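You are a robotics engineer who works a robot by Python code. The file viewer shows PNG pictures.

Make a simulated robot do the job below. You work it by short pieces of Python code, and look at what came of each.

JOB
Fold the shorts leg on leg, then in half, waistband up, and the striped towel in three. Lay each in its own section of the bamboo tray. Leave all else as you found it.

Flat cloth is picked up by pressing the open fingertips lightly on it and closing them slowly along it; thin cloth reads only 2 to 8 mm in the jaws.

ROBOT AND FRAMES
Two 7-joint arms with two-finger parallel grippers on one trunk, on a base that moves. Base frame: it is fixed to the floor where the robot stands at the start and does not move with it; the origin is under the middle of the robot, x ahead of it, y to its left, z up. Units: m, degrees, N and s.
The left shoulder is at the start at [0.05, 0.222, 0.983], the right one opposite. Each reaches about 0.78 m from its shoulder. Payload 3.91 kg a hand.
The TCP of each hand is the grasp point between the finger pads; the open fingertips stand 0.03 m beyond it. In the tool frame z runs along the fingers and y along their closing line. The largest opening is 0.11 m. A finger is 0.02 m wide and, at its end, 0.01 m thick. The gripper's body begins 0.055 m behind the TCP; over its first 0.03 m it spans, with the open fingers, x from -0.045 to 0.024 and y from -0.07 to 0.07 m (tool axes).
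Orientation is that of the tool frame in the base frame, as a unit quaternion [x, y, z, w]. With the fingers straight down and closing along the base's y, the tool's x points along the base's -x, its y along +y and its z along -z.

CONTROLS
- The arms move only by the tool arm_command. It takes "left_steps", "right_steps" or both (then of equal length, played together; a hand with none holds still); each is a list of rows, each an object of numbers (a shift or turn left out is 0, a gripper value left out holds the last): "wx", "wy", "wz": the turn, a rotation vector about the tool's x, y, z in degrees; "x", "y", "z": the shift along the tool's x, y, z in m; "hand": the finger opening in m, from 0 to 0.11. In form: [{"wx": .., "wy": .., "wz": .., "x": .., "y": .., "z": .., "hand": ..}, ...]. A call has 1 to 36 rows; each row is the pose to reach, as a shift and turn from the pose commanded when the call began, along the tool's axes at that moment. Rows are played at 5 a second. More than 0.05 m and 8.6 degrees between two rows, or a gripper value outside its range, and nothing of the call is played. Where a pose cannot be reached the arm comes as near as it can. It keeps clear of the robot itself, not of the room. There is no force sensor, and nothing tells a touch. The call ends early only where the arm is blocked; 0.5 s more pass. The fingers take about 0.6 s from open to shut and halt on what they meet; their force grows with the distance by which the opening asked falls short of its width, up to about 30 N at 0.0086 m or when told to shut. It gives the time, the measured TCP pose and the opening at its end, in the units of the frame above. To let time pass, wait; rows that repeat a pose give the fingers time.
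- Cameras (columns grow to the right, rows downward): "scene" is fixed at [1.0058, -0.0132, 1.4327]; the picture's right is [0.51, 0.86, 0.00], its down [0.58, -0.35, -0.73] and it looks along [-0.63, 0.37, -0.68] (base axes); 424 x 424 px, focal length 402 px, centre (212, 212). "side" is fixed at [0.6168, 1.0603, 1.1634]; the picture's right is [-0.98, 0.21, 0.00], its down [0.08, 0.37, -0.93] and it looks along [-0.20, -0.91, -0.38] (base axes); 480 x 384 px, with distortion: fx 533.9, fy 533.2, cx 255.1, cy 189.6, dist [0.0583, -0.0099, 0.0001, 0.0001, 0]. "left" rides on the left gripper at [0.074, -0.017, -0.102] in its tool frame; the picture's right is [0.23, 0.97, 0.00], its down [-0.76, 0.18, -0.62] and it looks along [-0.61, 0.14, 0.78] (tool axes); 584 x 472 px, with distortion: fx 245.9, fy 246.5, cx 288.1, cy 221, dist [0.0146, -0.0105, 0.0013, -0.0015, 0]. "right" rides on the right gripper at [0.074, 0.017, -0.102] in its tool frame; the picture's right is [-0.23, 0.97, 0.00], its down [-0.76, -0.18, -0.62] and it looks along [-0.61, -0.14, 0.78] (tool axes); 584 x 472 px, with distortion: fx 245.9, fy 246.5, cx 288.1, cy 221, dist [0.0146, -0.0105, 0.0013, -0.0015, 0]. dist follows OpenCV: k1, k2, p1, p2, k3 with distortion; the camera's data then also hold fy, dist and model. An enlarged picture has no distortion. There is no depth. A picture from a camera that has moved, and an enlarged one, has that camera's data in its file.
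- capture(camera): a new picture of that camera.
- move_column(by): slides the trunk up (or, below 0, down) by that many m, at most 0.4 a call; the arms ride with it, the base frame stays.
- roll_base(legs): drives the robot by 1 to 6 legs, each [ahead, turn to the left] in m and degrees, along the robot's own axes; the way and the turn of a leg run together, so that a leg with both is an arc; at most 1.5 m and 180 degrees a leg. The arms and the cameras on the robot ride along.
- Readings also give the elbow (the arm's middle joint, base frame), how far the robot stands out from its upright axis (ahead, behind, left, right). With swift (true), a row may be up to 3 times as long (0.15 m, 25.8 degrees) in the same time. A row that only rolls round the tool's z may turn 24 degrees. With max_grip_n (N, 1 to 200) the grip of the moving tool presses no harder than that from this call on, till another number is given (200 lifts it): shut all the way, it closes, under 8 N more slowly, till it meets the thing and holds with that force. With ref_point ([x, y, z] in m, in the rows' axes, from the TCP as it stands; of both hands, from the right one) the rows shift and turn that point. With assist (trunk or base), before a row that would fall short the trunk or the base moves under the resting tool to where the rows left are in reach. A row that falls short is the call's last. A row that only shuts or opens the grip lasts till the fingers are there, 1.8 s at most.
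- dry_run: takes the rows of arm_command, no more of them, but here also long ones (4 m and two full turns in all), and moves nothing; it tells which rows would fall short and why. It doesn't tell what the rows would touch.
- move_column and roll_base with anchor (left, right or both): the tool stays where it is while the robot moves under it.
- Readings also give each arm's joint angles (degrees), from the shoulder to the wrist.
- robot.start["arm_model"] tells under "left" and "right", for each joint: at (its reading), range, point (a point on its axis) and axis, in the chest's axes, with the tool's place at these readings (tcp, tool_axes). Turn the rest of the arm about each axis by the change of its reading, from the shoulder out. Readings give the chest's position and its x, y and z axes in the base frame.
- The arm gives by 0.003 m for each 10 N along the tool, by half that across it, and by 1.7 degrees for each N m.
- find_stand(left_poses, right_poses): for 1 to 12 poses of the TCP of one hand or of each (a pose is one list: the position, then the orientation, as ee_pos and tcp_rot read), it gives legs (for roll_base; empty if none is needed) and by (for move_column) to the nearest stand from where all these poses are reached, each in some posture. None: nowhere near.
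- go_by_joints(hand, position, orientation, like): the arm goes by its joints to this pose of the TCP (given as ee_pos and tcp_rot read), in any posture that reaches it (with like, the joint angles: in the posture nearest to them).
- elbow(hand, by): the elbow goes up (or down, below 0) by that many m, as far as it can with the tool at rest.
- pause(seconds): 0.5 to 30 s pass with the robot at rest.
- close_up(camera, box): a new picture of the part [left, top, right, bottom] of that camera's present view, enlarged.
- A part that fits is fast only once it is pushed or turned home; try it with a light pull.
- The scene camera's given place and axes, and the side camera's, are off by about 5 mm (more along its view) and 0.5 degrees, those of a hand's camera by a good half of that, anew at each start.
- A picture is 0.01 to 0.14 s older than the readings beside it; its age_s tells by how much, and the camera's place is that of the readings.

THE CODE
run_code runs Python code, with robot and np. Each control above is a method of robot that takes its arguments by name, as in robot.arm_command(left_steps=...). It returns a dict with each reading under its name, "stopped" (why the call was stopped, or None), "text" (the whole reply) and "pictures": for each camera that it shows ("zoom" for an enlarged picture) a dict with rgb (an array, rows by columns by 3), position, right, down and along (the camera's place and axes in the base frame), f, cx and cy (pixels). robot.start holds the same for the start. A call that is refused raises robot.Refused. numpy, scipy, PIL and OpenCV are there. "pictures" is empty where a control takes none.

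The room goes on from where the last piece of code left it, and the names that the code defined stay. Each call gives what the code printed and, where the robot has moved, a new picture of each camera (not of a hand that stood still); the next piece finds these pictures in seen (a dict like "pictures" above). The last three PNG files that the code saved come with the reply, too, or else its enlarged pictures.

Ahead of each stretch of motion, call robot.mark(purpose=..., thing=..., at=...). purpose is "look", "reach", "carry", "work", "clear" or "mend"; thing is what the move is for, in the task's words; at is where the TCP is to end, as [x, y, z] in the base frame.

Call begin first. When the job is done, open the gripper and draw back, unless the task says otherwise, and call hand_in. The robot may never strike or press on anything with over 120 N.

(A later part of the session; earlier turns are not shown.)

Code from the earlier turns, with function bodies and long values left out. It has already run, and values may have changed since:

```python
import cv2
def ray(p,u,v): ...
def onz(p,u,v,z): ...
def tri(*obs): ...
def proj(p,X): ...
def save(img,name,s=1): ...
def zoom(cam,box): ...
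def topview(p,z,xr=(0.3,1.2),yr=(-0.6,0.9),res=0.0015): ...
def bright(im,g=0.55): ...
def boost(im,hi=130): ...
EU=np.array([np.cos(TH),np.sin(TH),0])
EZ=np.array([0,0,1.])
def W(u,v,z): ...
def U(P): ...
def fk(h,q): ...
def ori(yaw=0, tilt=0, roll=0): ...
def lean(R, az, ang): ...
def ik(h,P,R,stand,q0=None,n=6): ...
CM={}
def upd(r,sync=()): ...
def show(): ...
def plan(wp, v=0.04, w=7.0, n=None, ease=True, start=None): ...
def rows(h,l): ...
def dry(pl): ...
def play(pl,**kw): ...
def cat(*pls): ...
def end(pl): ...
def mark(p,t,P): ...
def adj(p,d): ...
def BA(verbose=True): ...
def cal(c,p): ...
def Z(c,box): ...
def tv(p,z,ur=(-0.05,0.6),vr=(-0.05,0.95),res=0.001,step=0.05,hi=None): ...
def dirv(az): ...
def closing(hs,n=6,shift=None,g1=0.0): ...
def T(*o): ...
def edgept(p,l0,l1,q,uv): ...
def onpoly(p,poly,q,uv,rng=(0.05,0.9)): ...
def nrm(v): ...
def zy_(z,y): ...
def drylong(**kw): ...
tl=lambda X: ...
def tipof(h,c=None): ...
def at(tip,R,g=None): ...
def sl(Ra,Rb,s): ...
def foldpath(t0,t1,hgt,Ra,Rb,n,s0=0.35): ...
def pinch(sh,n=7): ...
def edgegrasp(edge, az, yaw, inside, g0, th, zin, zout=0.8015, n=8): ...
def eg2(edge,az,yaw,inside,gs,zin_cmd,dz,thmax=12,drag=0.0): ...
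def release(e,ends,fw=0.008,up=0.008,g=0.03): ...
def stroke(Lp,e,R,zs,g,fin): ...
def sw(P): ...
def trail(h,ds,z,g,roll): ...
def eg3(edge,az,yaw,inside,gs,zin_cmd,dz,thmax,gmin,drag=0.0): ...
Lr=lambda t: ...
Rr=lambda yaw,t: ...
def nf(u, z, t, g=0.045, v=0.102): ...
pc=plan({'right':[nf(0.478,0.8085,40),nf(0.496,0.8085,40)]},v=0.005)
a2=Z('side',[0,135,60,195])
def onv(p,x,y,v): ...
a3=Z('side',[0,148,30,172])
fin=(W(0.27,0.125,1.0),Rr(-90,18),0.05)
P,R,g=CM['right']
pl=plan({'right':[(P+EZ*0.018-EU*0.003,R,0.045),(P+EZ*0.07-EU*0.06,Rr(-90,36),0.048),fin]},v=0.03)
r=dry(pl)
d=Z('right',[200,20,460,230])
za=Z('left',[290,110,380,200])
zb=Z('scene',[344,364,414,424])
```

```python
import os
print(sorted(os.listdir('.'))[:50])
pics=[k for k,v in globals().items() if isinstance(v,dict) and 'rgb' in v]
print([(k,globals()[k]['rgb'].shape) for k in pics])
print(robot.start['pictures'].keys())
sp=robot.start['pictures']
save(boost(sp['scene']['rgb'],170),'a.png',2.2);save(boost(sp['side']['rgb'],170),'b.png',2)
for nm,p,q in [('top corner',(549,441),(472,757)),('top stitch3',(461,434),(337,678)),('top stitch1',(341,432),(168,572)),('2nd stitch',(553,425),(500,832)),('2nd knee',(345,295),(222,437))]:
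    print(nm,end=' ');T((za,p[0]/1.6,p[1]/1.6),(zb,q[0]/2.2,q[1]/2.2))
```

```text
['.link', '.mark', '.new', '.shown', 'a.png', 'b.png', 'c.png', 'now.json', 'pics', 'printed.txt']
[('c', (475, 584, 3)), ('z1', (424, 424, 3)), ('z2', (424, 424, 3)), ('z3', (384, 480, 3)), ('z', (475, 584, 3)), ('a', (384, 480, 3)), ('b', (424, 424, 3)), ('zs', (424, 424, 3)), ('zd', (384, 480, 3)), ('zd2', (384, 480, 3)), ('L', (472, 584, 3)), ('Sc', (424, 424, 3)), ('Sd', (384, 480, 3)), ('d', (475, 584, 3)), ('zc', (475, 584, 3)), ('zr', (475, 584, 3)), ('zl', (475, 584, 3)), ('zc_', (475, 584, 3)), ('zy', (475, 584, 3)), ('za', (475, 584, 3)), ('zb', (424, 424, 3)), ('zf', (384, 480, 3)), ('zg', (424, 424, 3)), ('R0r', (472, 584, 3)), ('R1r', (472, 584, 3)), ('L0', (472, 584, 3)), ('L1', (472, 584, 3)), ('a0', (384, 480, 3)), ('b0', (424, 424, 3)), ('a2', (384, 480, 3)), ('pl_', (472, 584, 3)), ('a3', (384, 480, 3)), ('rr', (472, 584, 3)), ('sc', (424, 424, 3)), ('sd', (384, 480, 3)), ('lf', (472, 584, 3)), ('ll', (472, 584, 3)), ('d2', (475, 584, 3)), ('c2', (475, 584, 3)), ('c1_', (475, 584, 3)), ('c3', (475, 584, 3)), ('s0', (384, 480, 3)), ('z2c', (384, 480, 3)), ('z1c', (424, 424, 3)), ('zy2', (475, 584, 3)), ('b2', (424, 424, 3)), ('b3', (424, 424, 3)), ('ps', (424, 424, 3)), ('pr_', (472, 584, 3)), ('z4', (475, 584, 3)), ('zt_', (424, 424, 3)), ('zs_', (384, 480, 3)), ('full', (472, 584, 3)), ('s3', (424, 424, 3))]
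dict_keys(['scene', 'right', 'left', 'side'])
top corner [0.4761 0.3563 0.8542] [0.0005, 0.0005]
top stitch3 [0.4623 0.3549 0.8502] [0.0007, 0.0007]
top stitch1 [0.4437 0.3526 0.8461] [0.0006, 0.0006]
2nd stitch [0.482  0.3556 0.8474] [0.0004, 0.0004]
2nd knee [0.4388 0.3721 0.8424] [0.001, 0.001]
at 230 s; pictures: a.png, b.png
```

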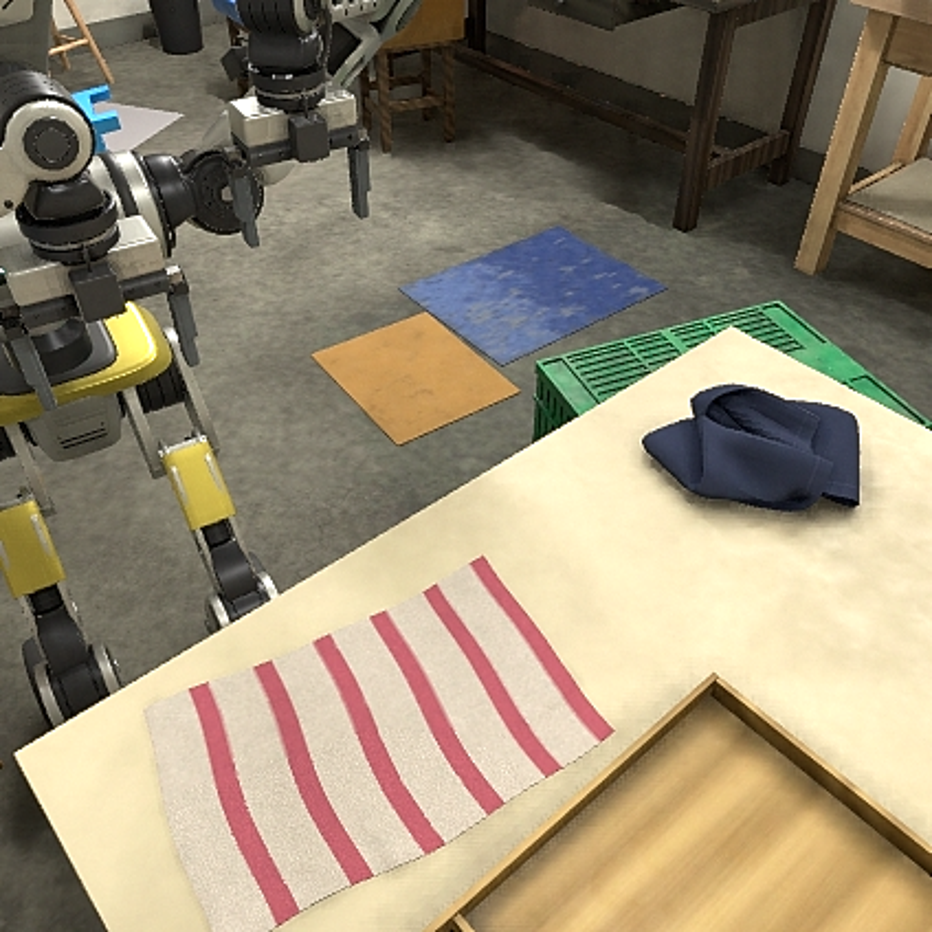

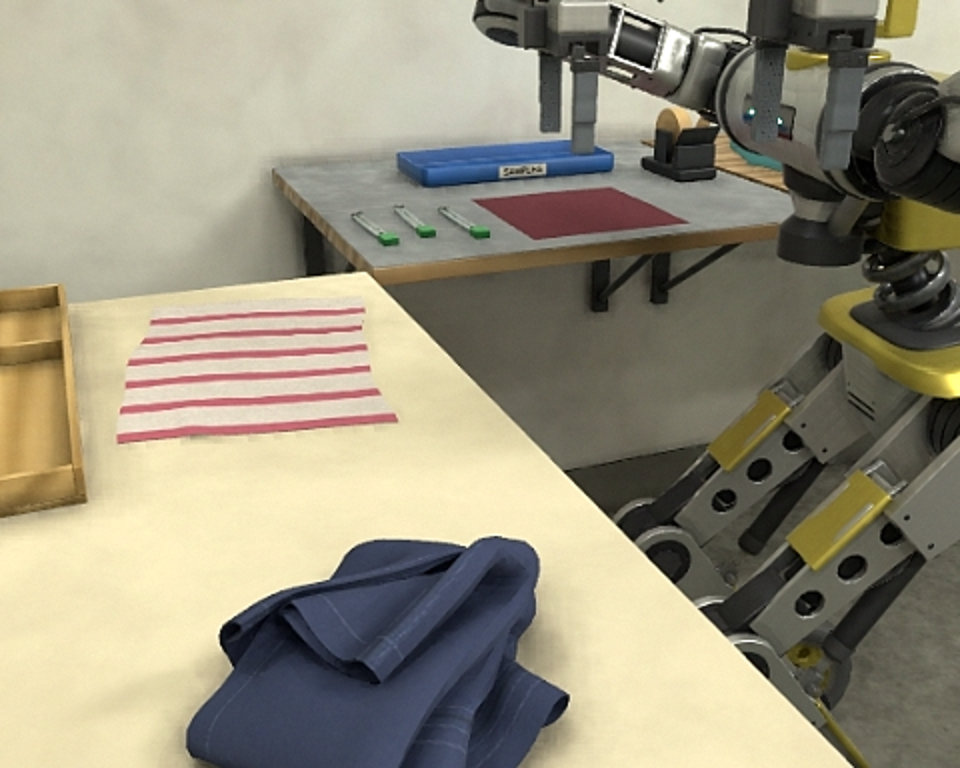

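```python
names=['L0','L1','R0r','R1r','a0','b0','rr','sc','sd','lf','ll','c2','c1_','c3','s0','z2c','z1c','zy2','b2','b3','zy','zf','zg','zc_']
tiles=[]
for n in names:
    im=cv2.resize(boost(globals()[n]['rgb'],170).astype(np.uint8),(390,320));cv2.putText(im,n,(5,25),0,0.9,(255,0,0),2);tiles.append(im)
for j,f in enumerate(['a.png','b.png']):
    t=tiles[12*j:12*j+12];save(np.vstack([np.hstack(t[i:i+4]) for i in range(0,12,4)]),f)
```

```text
at 230 s; pictures: a.png, b.png
```

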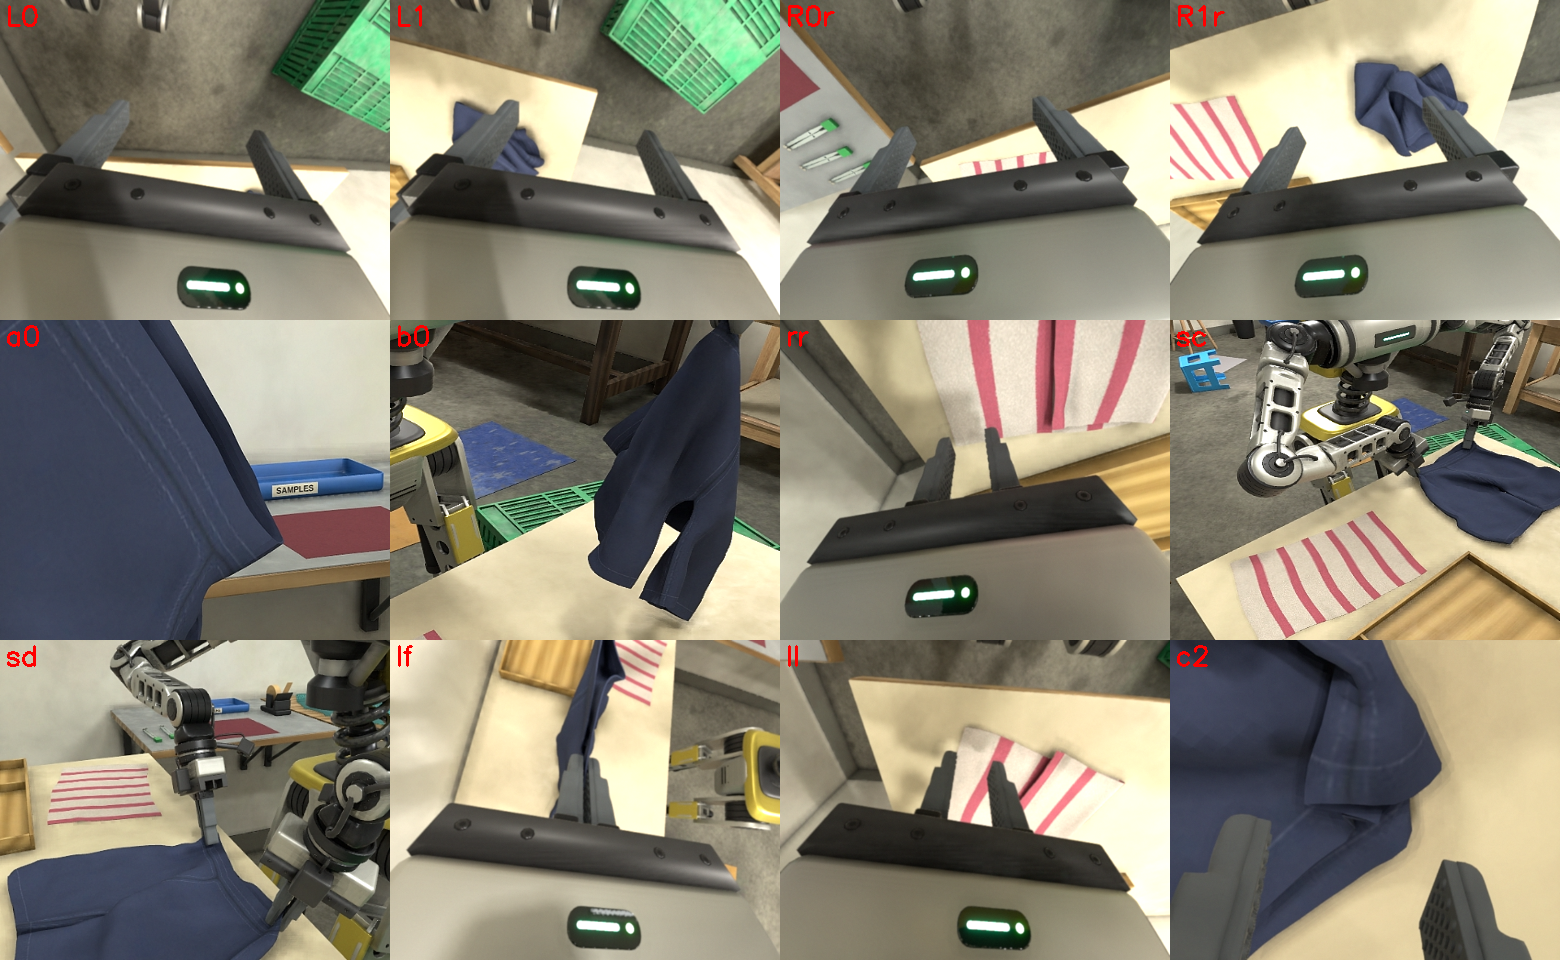

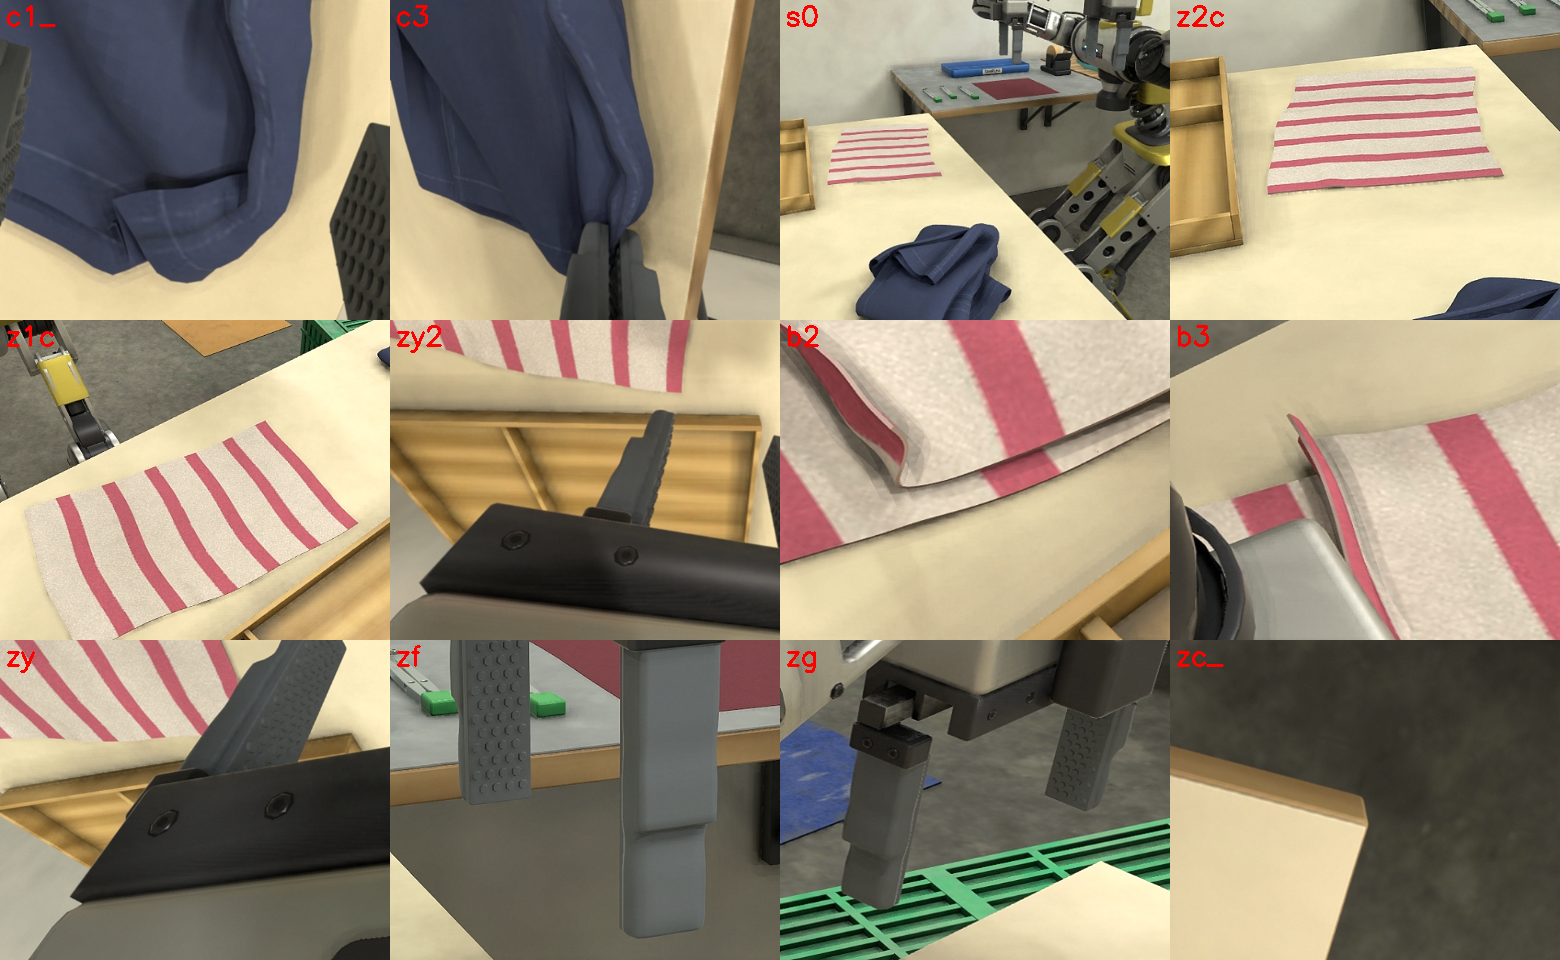

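```python
Rs=lean(Lr(34),-90,10)
g=0.006
pa=plan({'left':[at(W(0.44,0.325,0.89),Rs,0.012),at(W(0.476,0.305,0.846),Rs,g)]},v=0.03)
pb=plan({'left':[at(W(0.48,0.316,0.8315),Rs,g),at(W(0.48,0.35,0.8295),Rs,g),at(W(0.48,0.376,0.828),Rs,g),at(W(0.479,0.385,0.838),Rs,g)]},v=0.011,start=end(pa),ease=False)
fin=(W(0.30,0.41,1.0),Lr(22),0.06)
pc=plan({'left':[at(W(0.465,0.392,0.872),Rs,0.012),fin]},v=0.03,start=end(pb))
r=dry(cat(pa,pb,pc))
if 'every row' in r['text']:
    mark('work','shorts',pb['left'][-1][0]);play(cat(pa,pb));show()
    mark('clear','shorts',fin[0]);play(pc);show()
    z=Z('left',[215,70,415,270]); save(boost(z['rgb'],150),'a.png',1.7)
    z2=Z('scene',[244,300,424,424]); save(boost(z2['rgb'],130),'b.png',2.2)
```

```text
27 rows: every row is in reach
left uvz [0.462  0.3894 0.8609] err [-0.0002  0.0001 -0.0016] z [ 0.56 -0.14 -0.82] y [0.83 0.1  0.55] gap 0.0068 q [68.4, 19.4, -82.2, 52.4, 57.5, -45.7, -44.5] elb [0.11 0.56 1.08]
right uvz [0.2715 0.1242 0.9999] err [ 0.0015 -0.0008 -0.0001] z [ 0.3   0.   -0.95] y [0.95 0.   0.3 ] gap 0.049 q [97.6, 37.2, -100.3, 105.4, -102.3, 76.1, -20.7] elb [ 0.08 -0.13  1.21]
t 234.3 chest [-0.2086  0.2597  1.1855] hd -1.0600000000000005 stopped None
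left uvz [0.3005 0.4106 0.9997] err [ 0.0005  0.0006 -0.0003] z [ 0.38  0.   -0.92] y [0.92 0.   0.38] gap 0.0601 q [81.4, 41.1, -81.4, 104.3, 64.4, -84.5, -26.2] elb [0.08 0.66 1.15]
right uvz [0.2714 0.1244 1.    ] err [ 0.0014 -0.0006  0.    ] z [ 0.3   0.   -0.95] y [0.95 0.   0.3 ] gap 0.049 q [97.5, 37.2, -100.3, 105.4, -102.4, 76.0, -20.7] elb [ 0.08 -0.13  1.22]
t 236.6 chest [-0.2087  0.2609  1.1853] hd -1.0600000000000005 stopped None
at 237 s; pictures: scene, left, side, a.png, b.png
```

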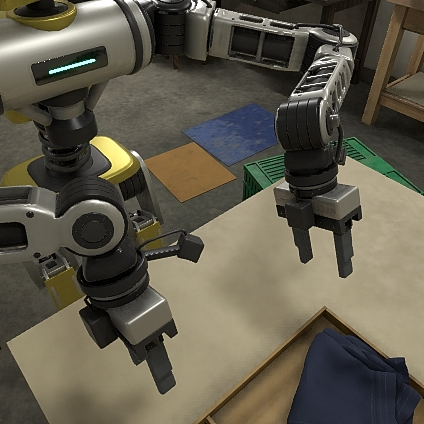

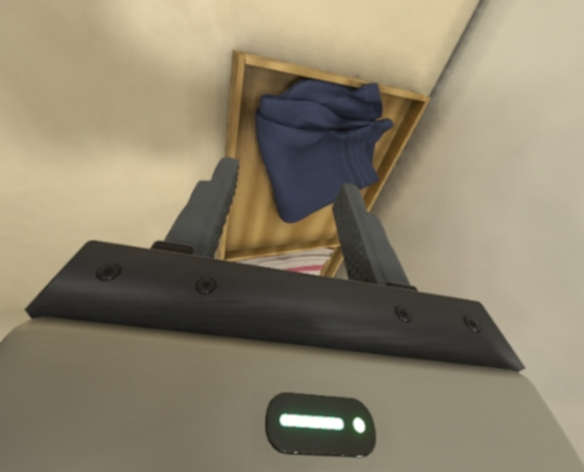

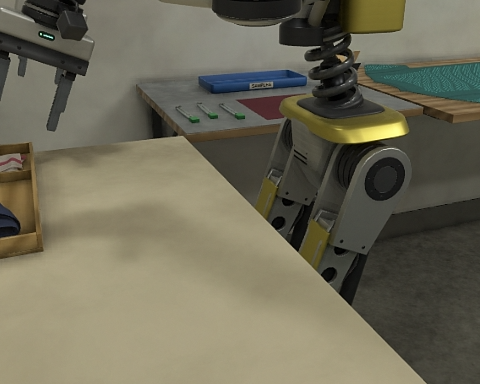

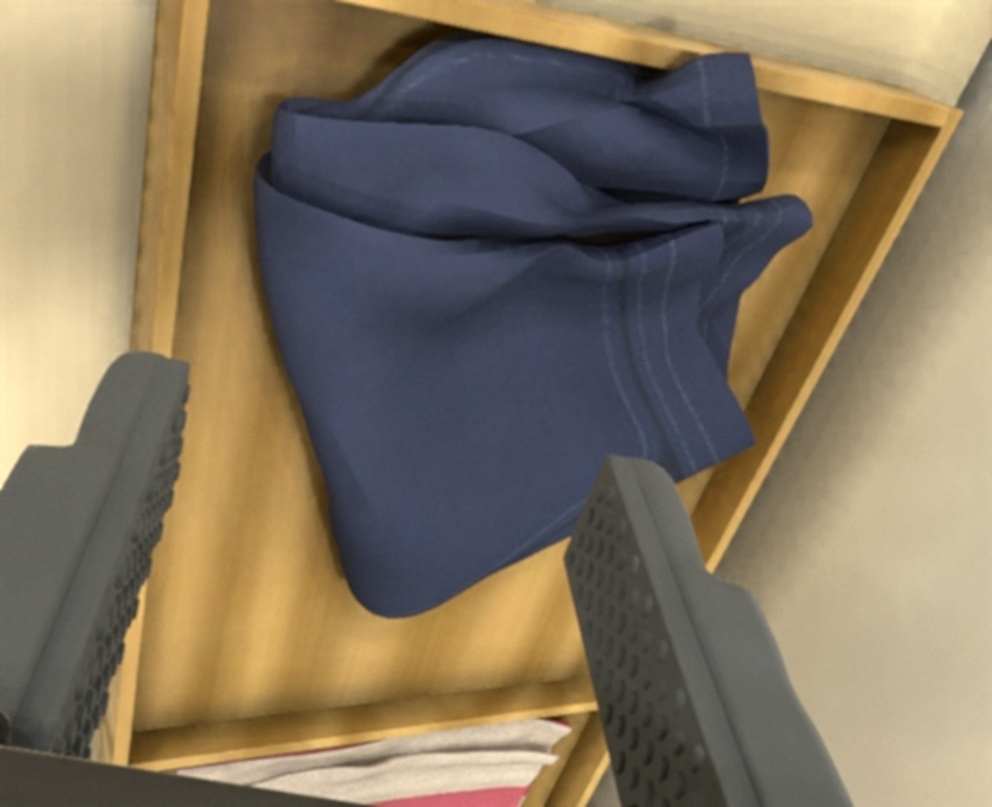

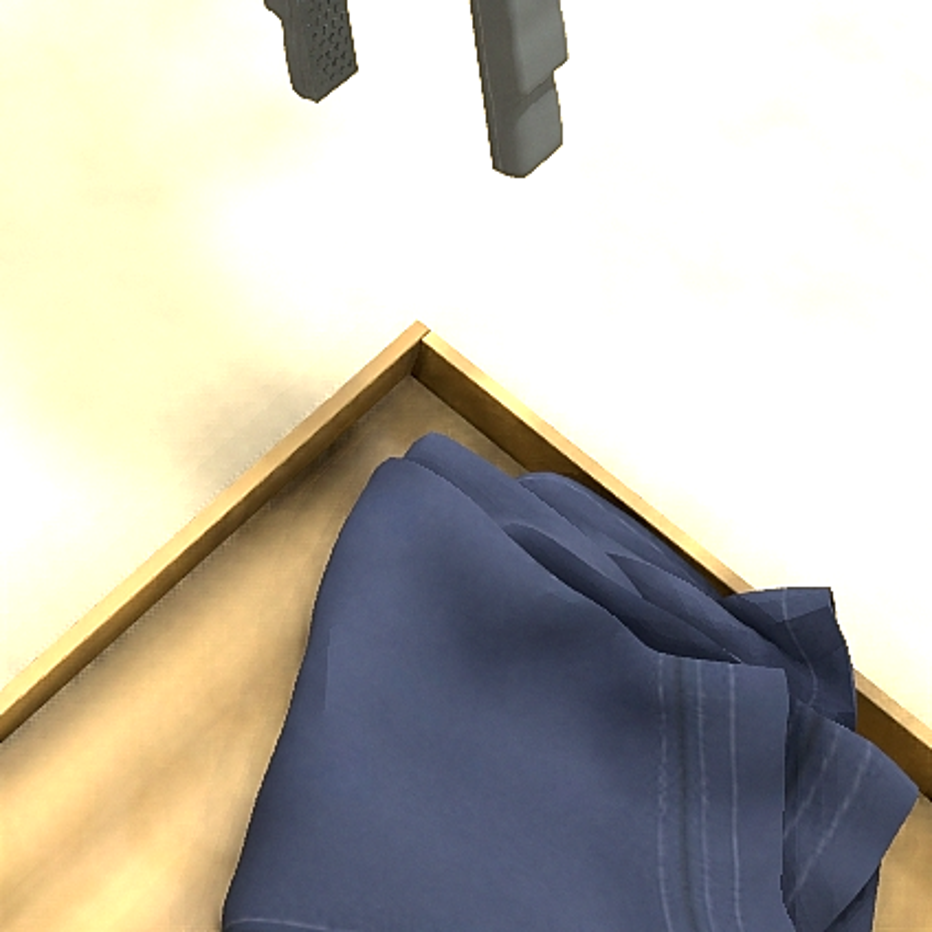

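```python
for nm,p,q in [('top corner',(723,222),(784,669)),('top st1',(606,255),(660,657)),('2nd corner',(811,215),(919,793)),('hem corner',(750,54),(831,588)),('hem st',(702,57),(785,590)),('fold1',(258,172),(390,459)),('fold2',(280,105),(430,434)),('foldR',(385,616),(224,925))]:
    print(nm,end=' ');T((z,p[0]/1.7,p[1]/1.7),(z2,q[0]/2.2,q[1]/2.2))
save(tv(z,0.826,(0.29,0.6),(0.15,0.48),0.0004,0.02,hi=150),'c.png',1)
save(tv(z2,0.826,(0.29,0.6),(0.15,0.48),0.0004,0.02,hi=130),'b.png',1)
a2=Z('side',[0,180,70,260]);save(boost(a2['rgb'],140),'a.png',2)
```

```text
top corner [0.4611 0.4208 0.8561] [0.0005, 0.0005]
top st1 [0.4348 0.4039 0.8442] [0.0004, 0.0004]
2nd corner [0.5041 0.4236 0.8461] [0.0, 0.0]
hem corner [0.456  0.4612 0.8454] [0.0004, 0.0004]
hem st [0.4471 0.4567 0.837 ] [0.0012, 0.0012]
fold1 [0.3352 0.4085 0.8205] [0.0008, 0.0008]
fold2 [0.3381 0.4256 0.8211] [0.0008, 0.0008]
foldR [0.4022 0.2559 0.8327] [0.0032, 0.0032]
at 237 s; pictures: c.png, b.png, a.png
```

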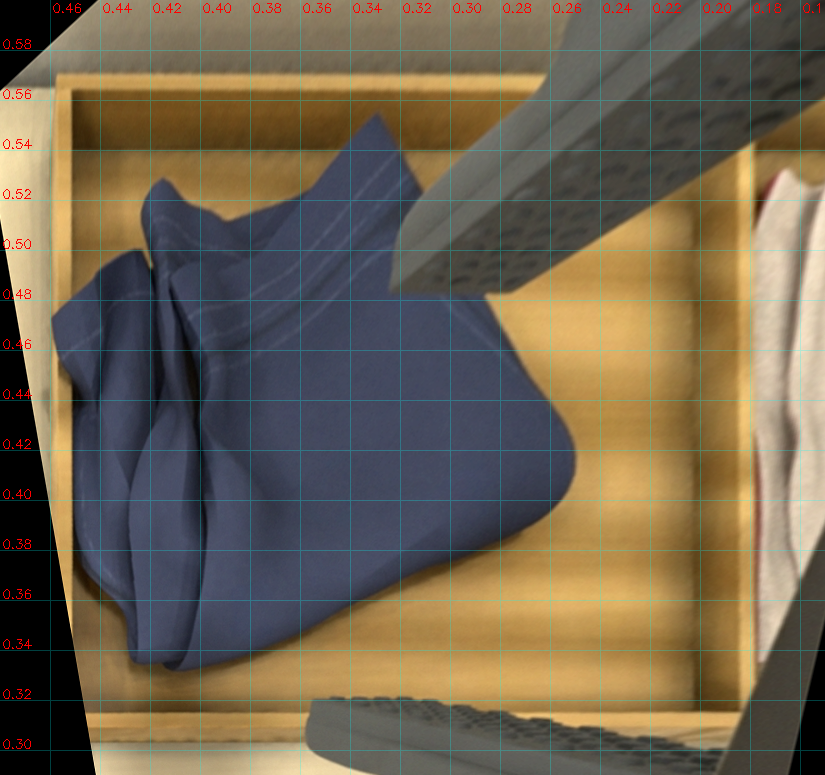

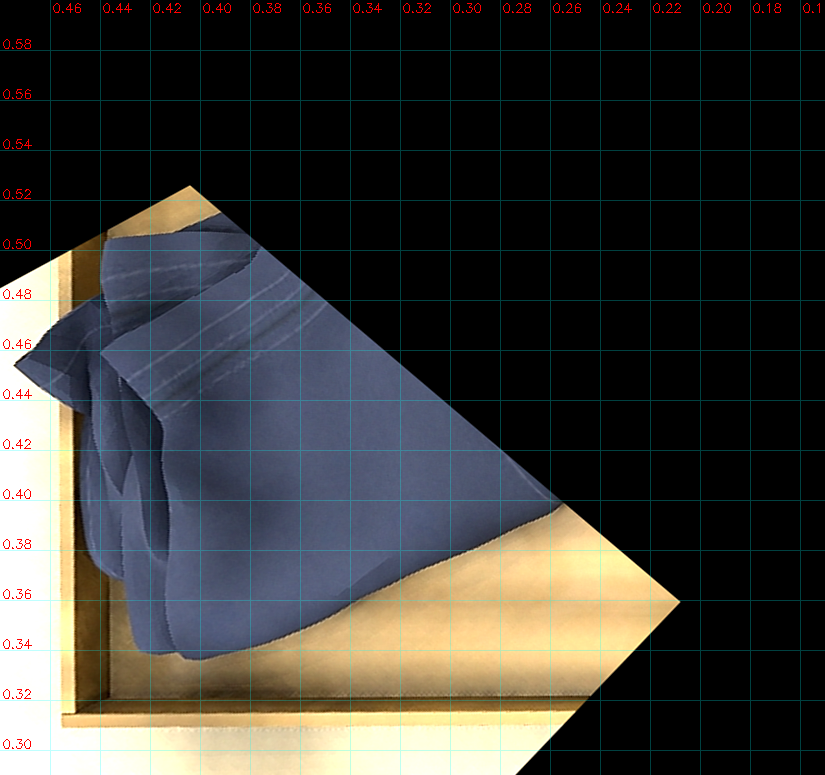

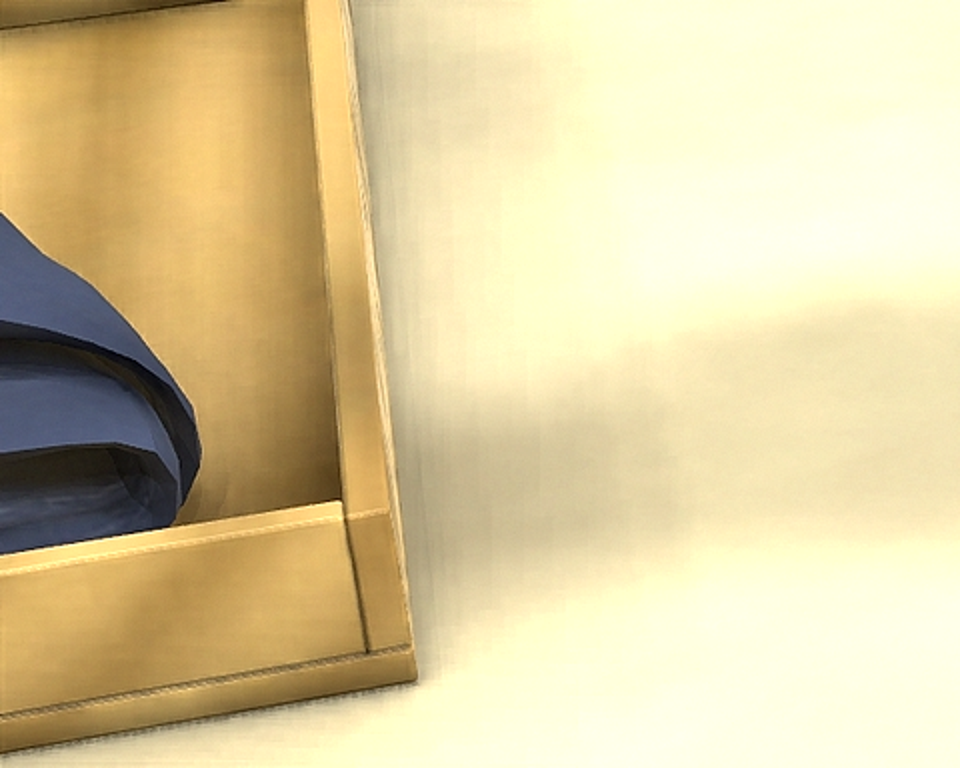

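```python
def two(u,v,z,yaw,g,th=0,tilt=30):
    # pin finger (right one) has its lowest point at (u,v,z); the other finger is g to its left, raised by th
    R=lean(lean(ori(yaw-180),yaw,tilt),yaw+90,th)
    e=dirv(yaw+90);yv=R[:,1]*np.sign(R[:,1]@e);xv=R[:,0]*np.sign(R[:,0]@dirv(yaw))
    return at(W(u,v,z)+xv*0.008+yv*g/2,R,g)
pa=plan({'left':[two(0.43,0.385,0.905,36,0.03),two(0.4765,0.371,0.845,28,0.02)]},v=0.03,w=8)
pb=plan({'left':[two(0.4775,0.371,0.818,28,0.02)]},v=0.008,start=end(pa),ease=False)
pc=plan({'left':[two(0.481,0.335,0.818,14,0.02),two(0.480,0.298,0.818,0,0.02)]},v=0.009,start=end(pb))
pd=plan({'left':[two(0.480,0.298,0.816,0,0.07,5)]},v=0.006,start=end(pc))
r=dry(cat(pa,pb,pc,pd))
for q in (pa['left'][-1],pc['left'][-1]):
    print(U(q[0]),U(q[0]+q[1]@np.array([0.074,-0.017,-0.102])),U(q[0]-0.19*q[1][:,2]))
```

```text
32 rows: every row is in reach
[0.4647 0.376  0.875 ] [0.4683 0.3972 1.0003] [0.3808 0.3314 1.0395]
[0.4719 0.308  0.848 ] [0.485  0.325  0.9733] [0.3769 0.308  1.0125]
at 237 s; pictures: scene, side
```

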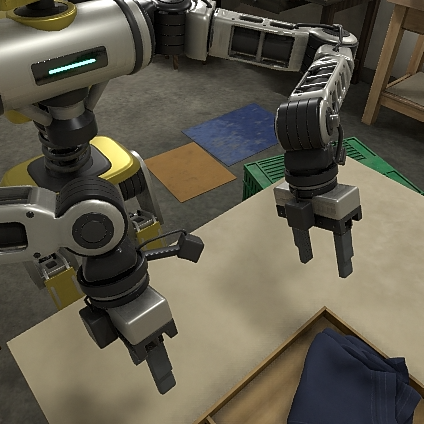

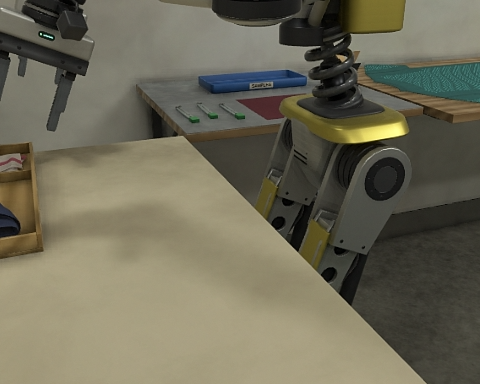

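```python
mark('mend','shorts',pc['left'][-1][0]);play(cat(pa,pb));show()
d=Z('left',[130,0,470,276]);save(boost(d['rgb'],150),'a.png',1.6)
z2=Z('scene',[264,300,424,424]); save(boost(z2['rgb'],130),'b.png',2)
```

```text
left uvz [0.465  0.3763 0.849 ] err [-0.0007  0.0003  0.001 ] z [ 0.44  0.24 -0.86] y [ 0.47 -0.88 -0.  ] gap 0.0199 q [73.0, -3.9, -94.8, 20.7, 58.1, -57.8, -112.9] elb [0.12 0.44 1.1 ]
right uvz [0.2711 0.1243 1.0002] err [ 0.0011 -0.0007  0.0002] z [ 0.31  0.   -0.95] y [0.95 0.   0.31] gap 0.049 q [97.5, 37.2, -100.3, 105.4, -102.4, 76.0, -20.6] elb [ 0.08 -0.13  1.22]
t 240.3 chest [-0.2091  0.2607  1.1855] hd -1.0600000000000005 stopped None
at 240 s; pictures: scene, left, side, a.png, b.png
```

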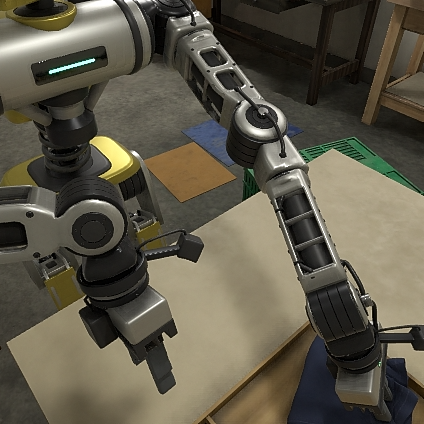

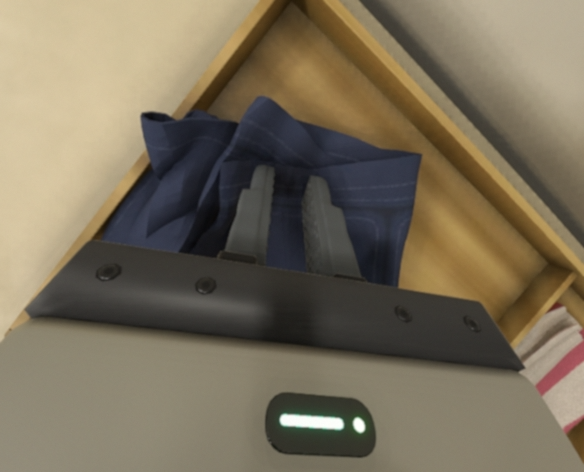

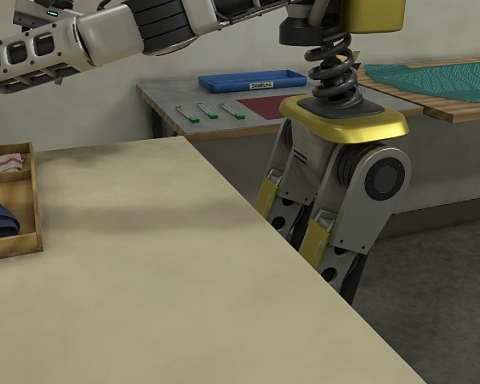

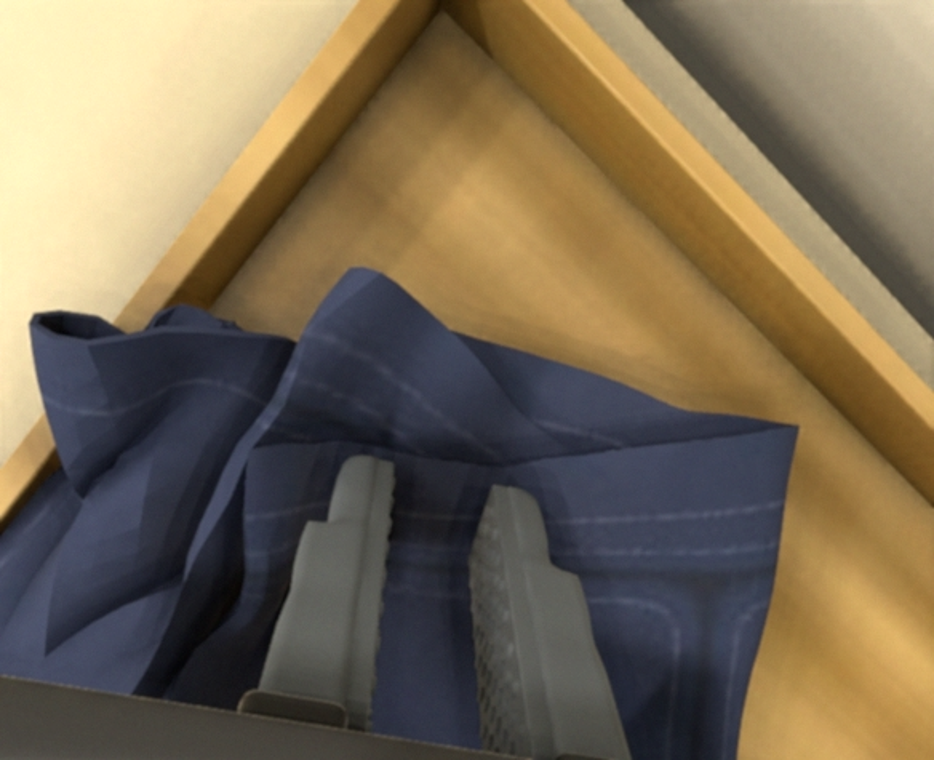

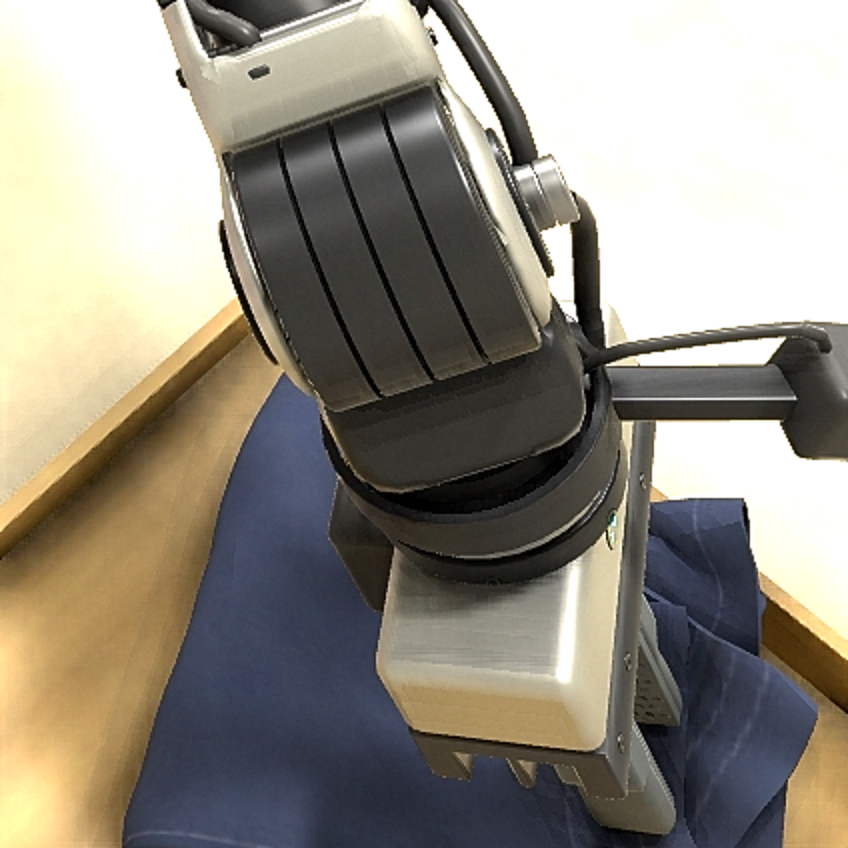

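```python
play(pc);show()
d=Z('left',[90,0,470,290]);save(boost(d['rgb'],150),'a.png',1.6)
z2=Z('scene',[244,300,424,424]); save(boost(z2['rgb'],130),'b.png',2)
```

```text
left uvz [0.4721 0.3081 0.8476] err [ 0.0001  0.0001 -0.0004] z [ 0.5   0.   -0.87] y [ 0. -1.  0.] gap 0.02 q [71.9, -10.5, -88.0, 12.0, 64.3, -47.3, -146.9] elb [0.12 0.41 1.1 ]
right uvz [0.2713 0.1244 1.    ] err [ 0.0013 -0.0006  0.    ] z [ 0.31  0.   -0.95] y [0.95 0.   0.31] gap 0.049 q [97.5, 37.2, -100.3, 105.4, -102.4, 76.0, -20.7] elb [ 0.08 -0.13  1.21]
t 242.9 chest [-0.2089  0.2609  1.1853] hd -1.0600000000000005 stopped None
at 243 s; pictures: scene, left, side, a.png, b.png
```

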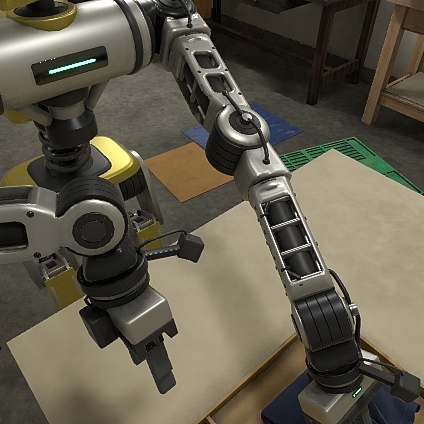

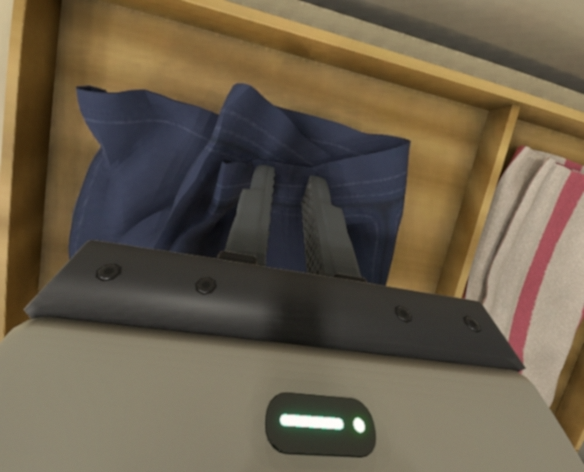

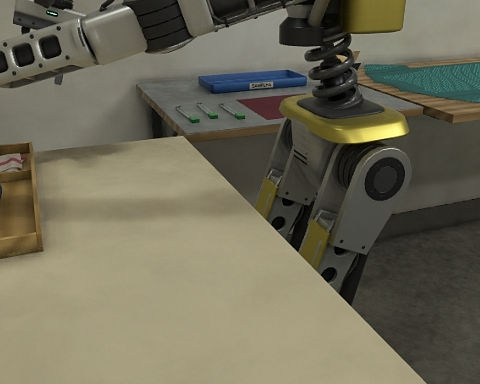

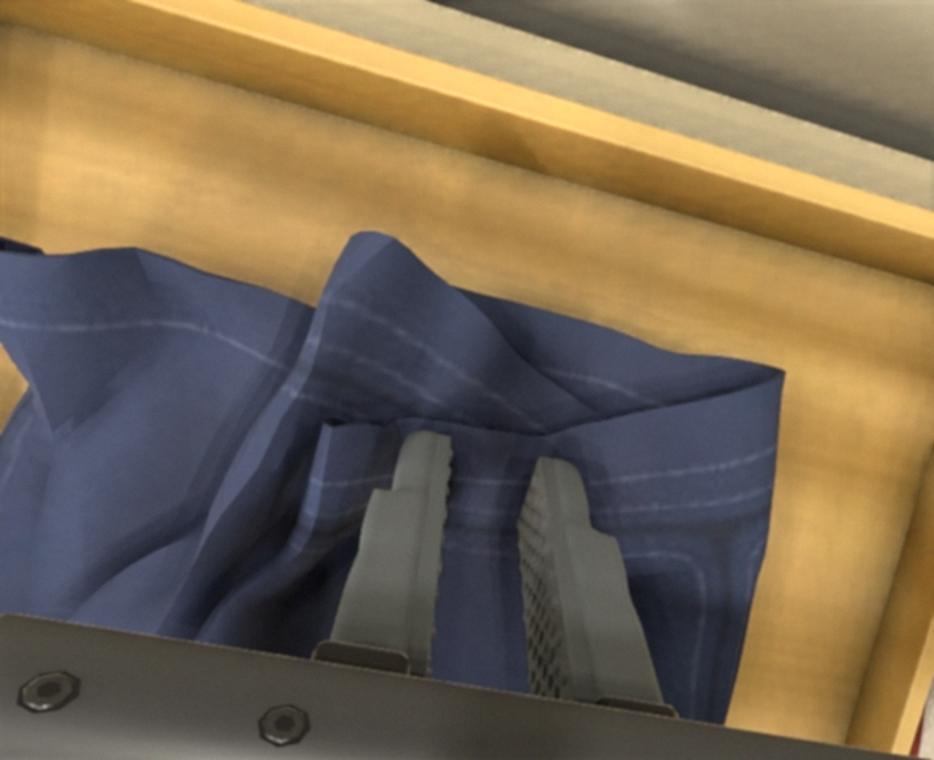

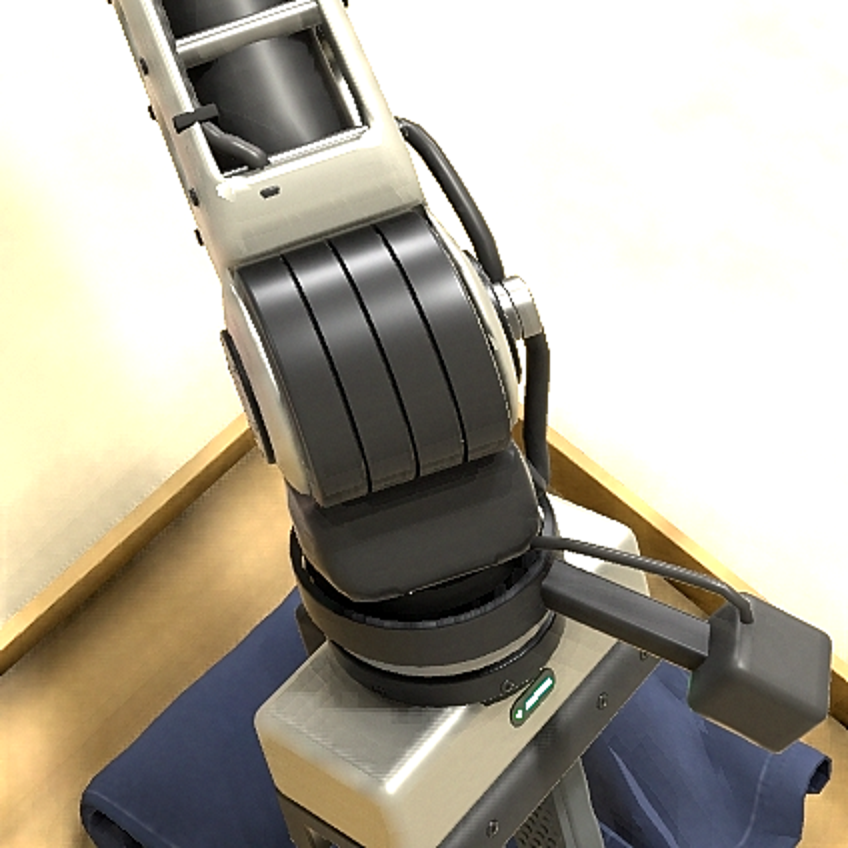

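```python
rw=[list(two(0.480,0.298,0.8165,0,0.02,3)),list(two(0.480,0.298,0.8155,0,0.02,5))]
for g_,t_ in [(0.027,5),(0.034,5),(0.041,4.6),(0.048,4.2),(0.055,3.8),(0.062,3.4)]:
    rw.append(list(two(0.480,0.298,0.8155,0,g_,t_)))
r=dry({'left':rw})
if 'every row' in r['text']:
    mark('work','shorts',rw[-1][0]);play({'left':rw});show()
d=Z('left',[60,0,470,290]);save(boost(d['rgb'],150),'a.png',1.6)
z2=Z('scene',[244,300,424,424]); save(boost(z2['rgb'],130),'b.png',2)
```

```text
8 rows: left hand would fall short: row 2, 4 (row 2: the arm is stretched; short by 0.003 m and 3.0 degrees; another posture of the arm reaches the last pose; with assist the robot looks for a place from which the rows are in reach)
at 243 s; pictures: scene, side, a.png, b.png
```

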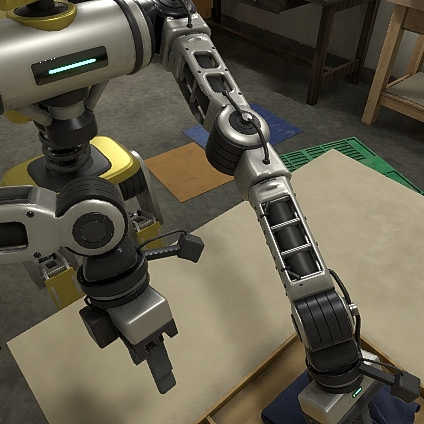

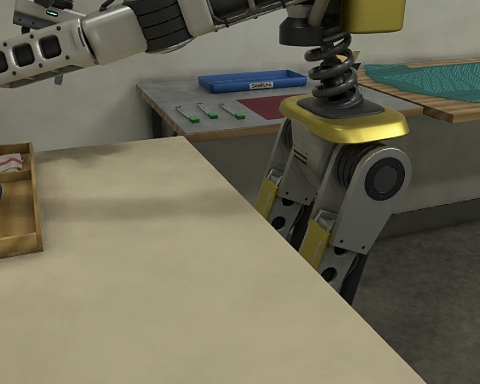

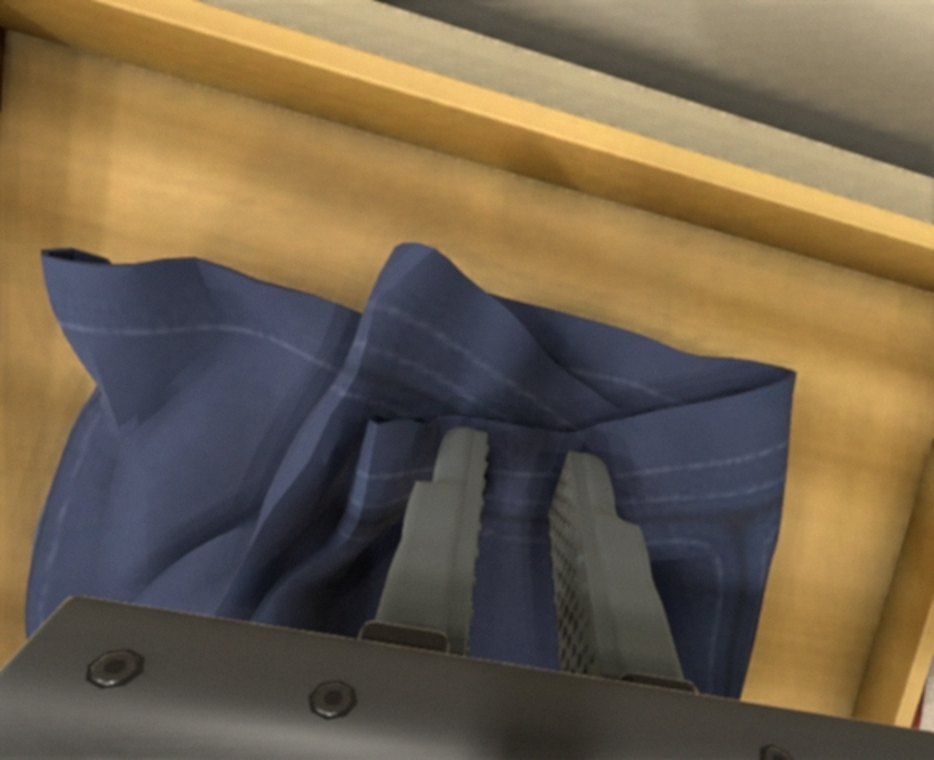

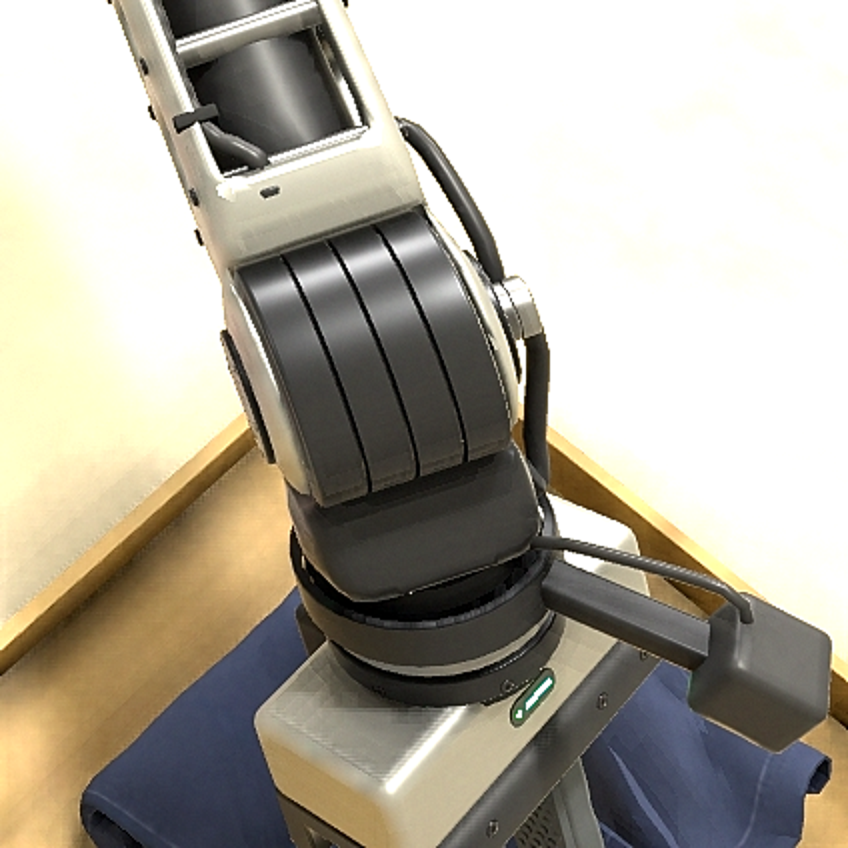

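```python
rw=[list(two(0.480,0.298,0.8168,0,0.02,2.5,33)),list(two(0.480,0.298,0.8155,0,0.02,5,36))]
for g_,t_ in [(0.027,5),(0.034,5),(0.041,4.6),(0.048,4.2),(0.055,3.8),(0.062,3.4)]:
    rw.append(list(two(0.480,0.298,0.8155,0,g_,t_,36)))
r=dry({'left':rw})
if 'every row' in r['text']:
    mark('work','shorts',rw[-1][0]);play({'left':rw});show()
d=Z('left',[60,0,470,290]);save(boost(d['rgb'],150),'a.png',1.6)
z2=Z('scene',[244,300,424,424]); save(boost(z2['rgb'],130),'b.png',2)
```

```text
8 rows: every row is in reach
left uvz [0.4685 0.3252 0.8479] err [-0.0003 -0.002   0.0016] z [ 0.59  0.04 -0.8 ] y [-0.   -1.   -0.05] gap 0.0627 q [73.3, 1.8, -100.4, 36.6, 55.4, -46.2, -125.4] elb [0.13 0.47 1.1 ]
right uvz [0.2711 0.1241 1.0001] err [ 0.0011 -0.0009  0.0001] z [ 0.3   0.   -0.95] y [0.95 0.   0.3 ] gap 0.049 q [97.4, 37.2, -100.4, 105.4, -102.5, 75.9, -20.6] elb [ 0.08 -0.13  1.21]
t 245.1 chest [-0.2105  0.2593  1.1879] hd -1.0600000000000005 stopped None
at 245 s; pictures: scene, left, side, a.png, b.png
```

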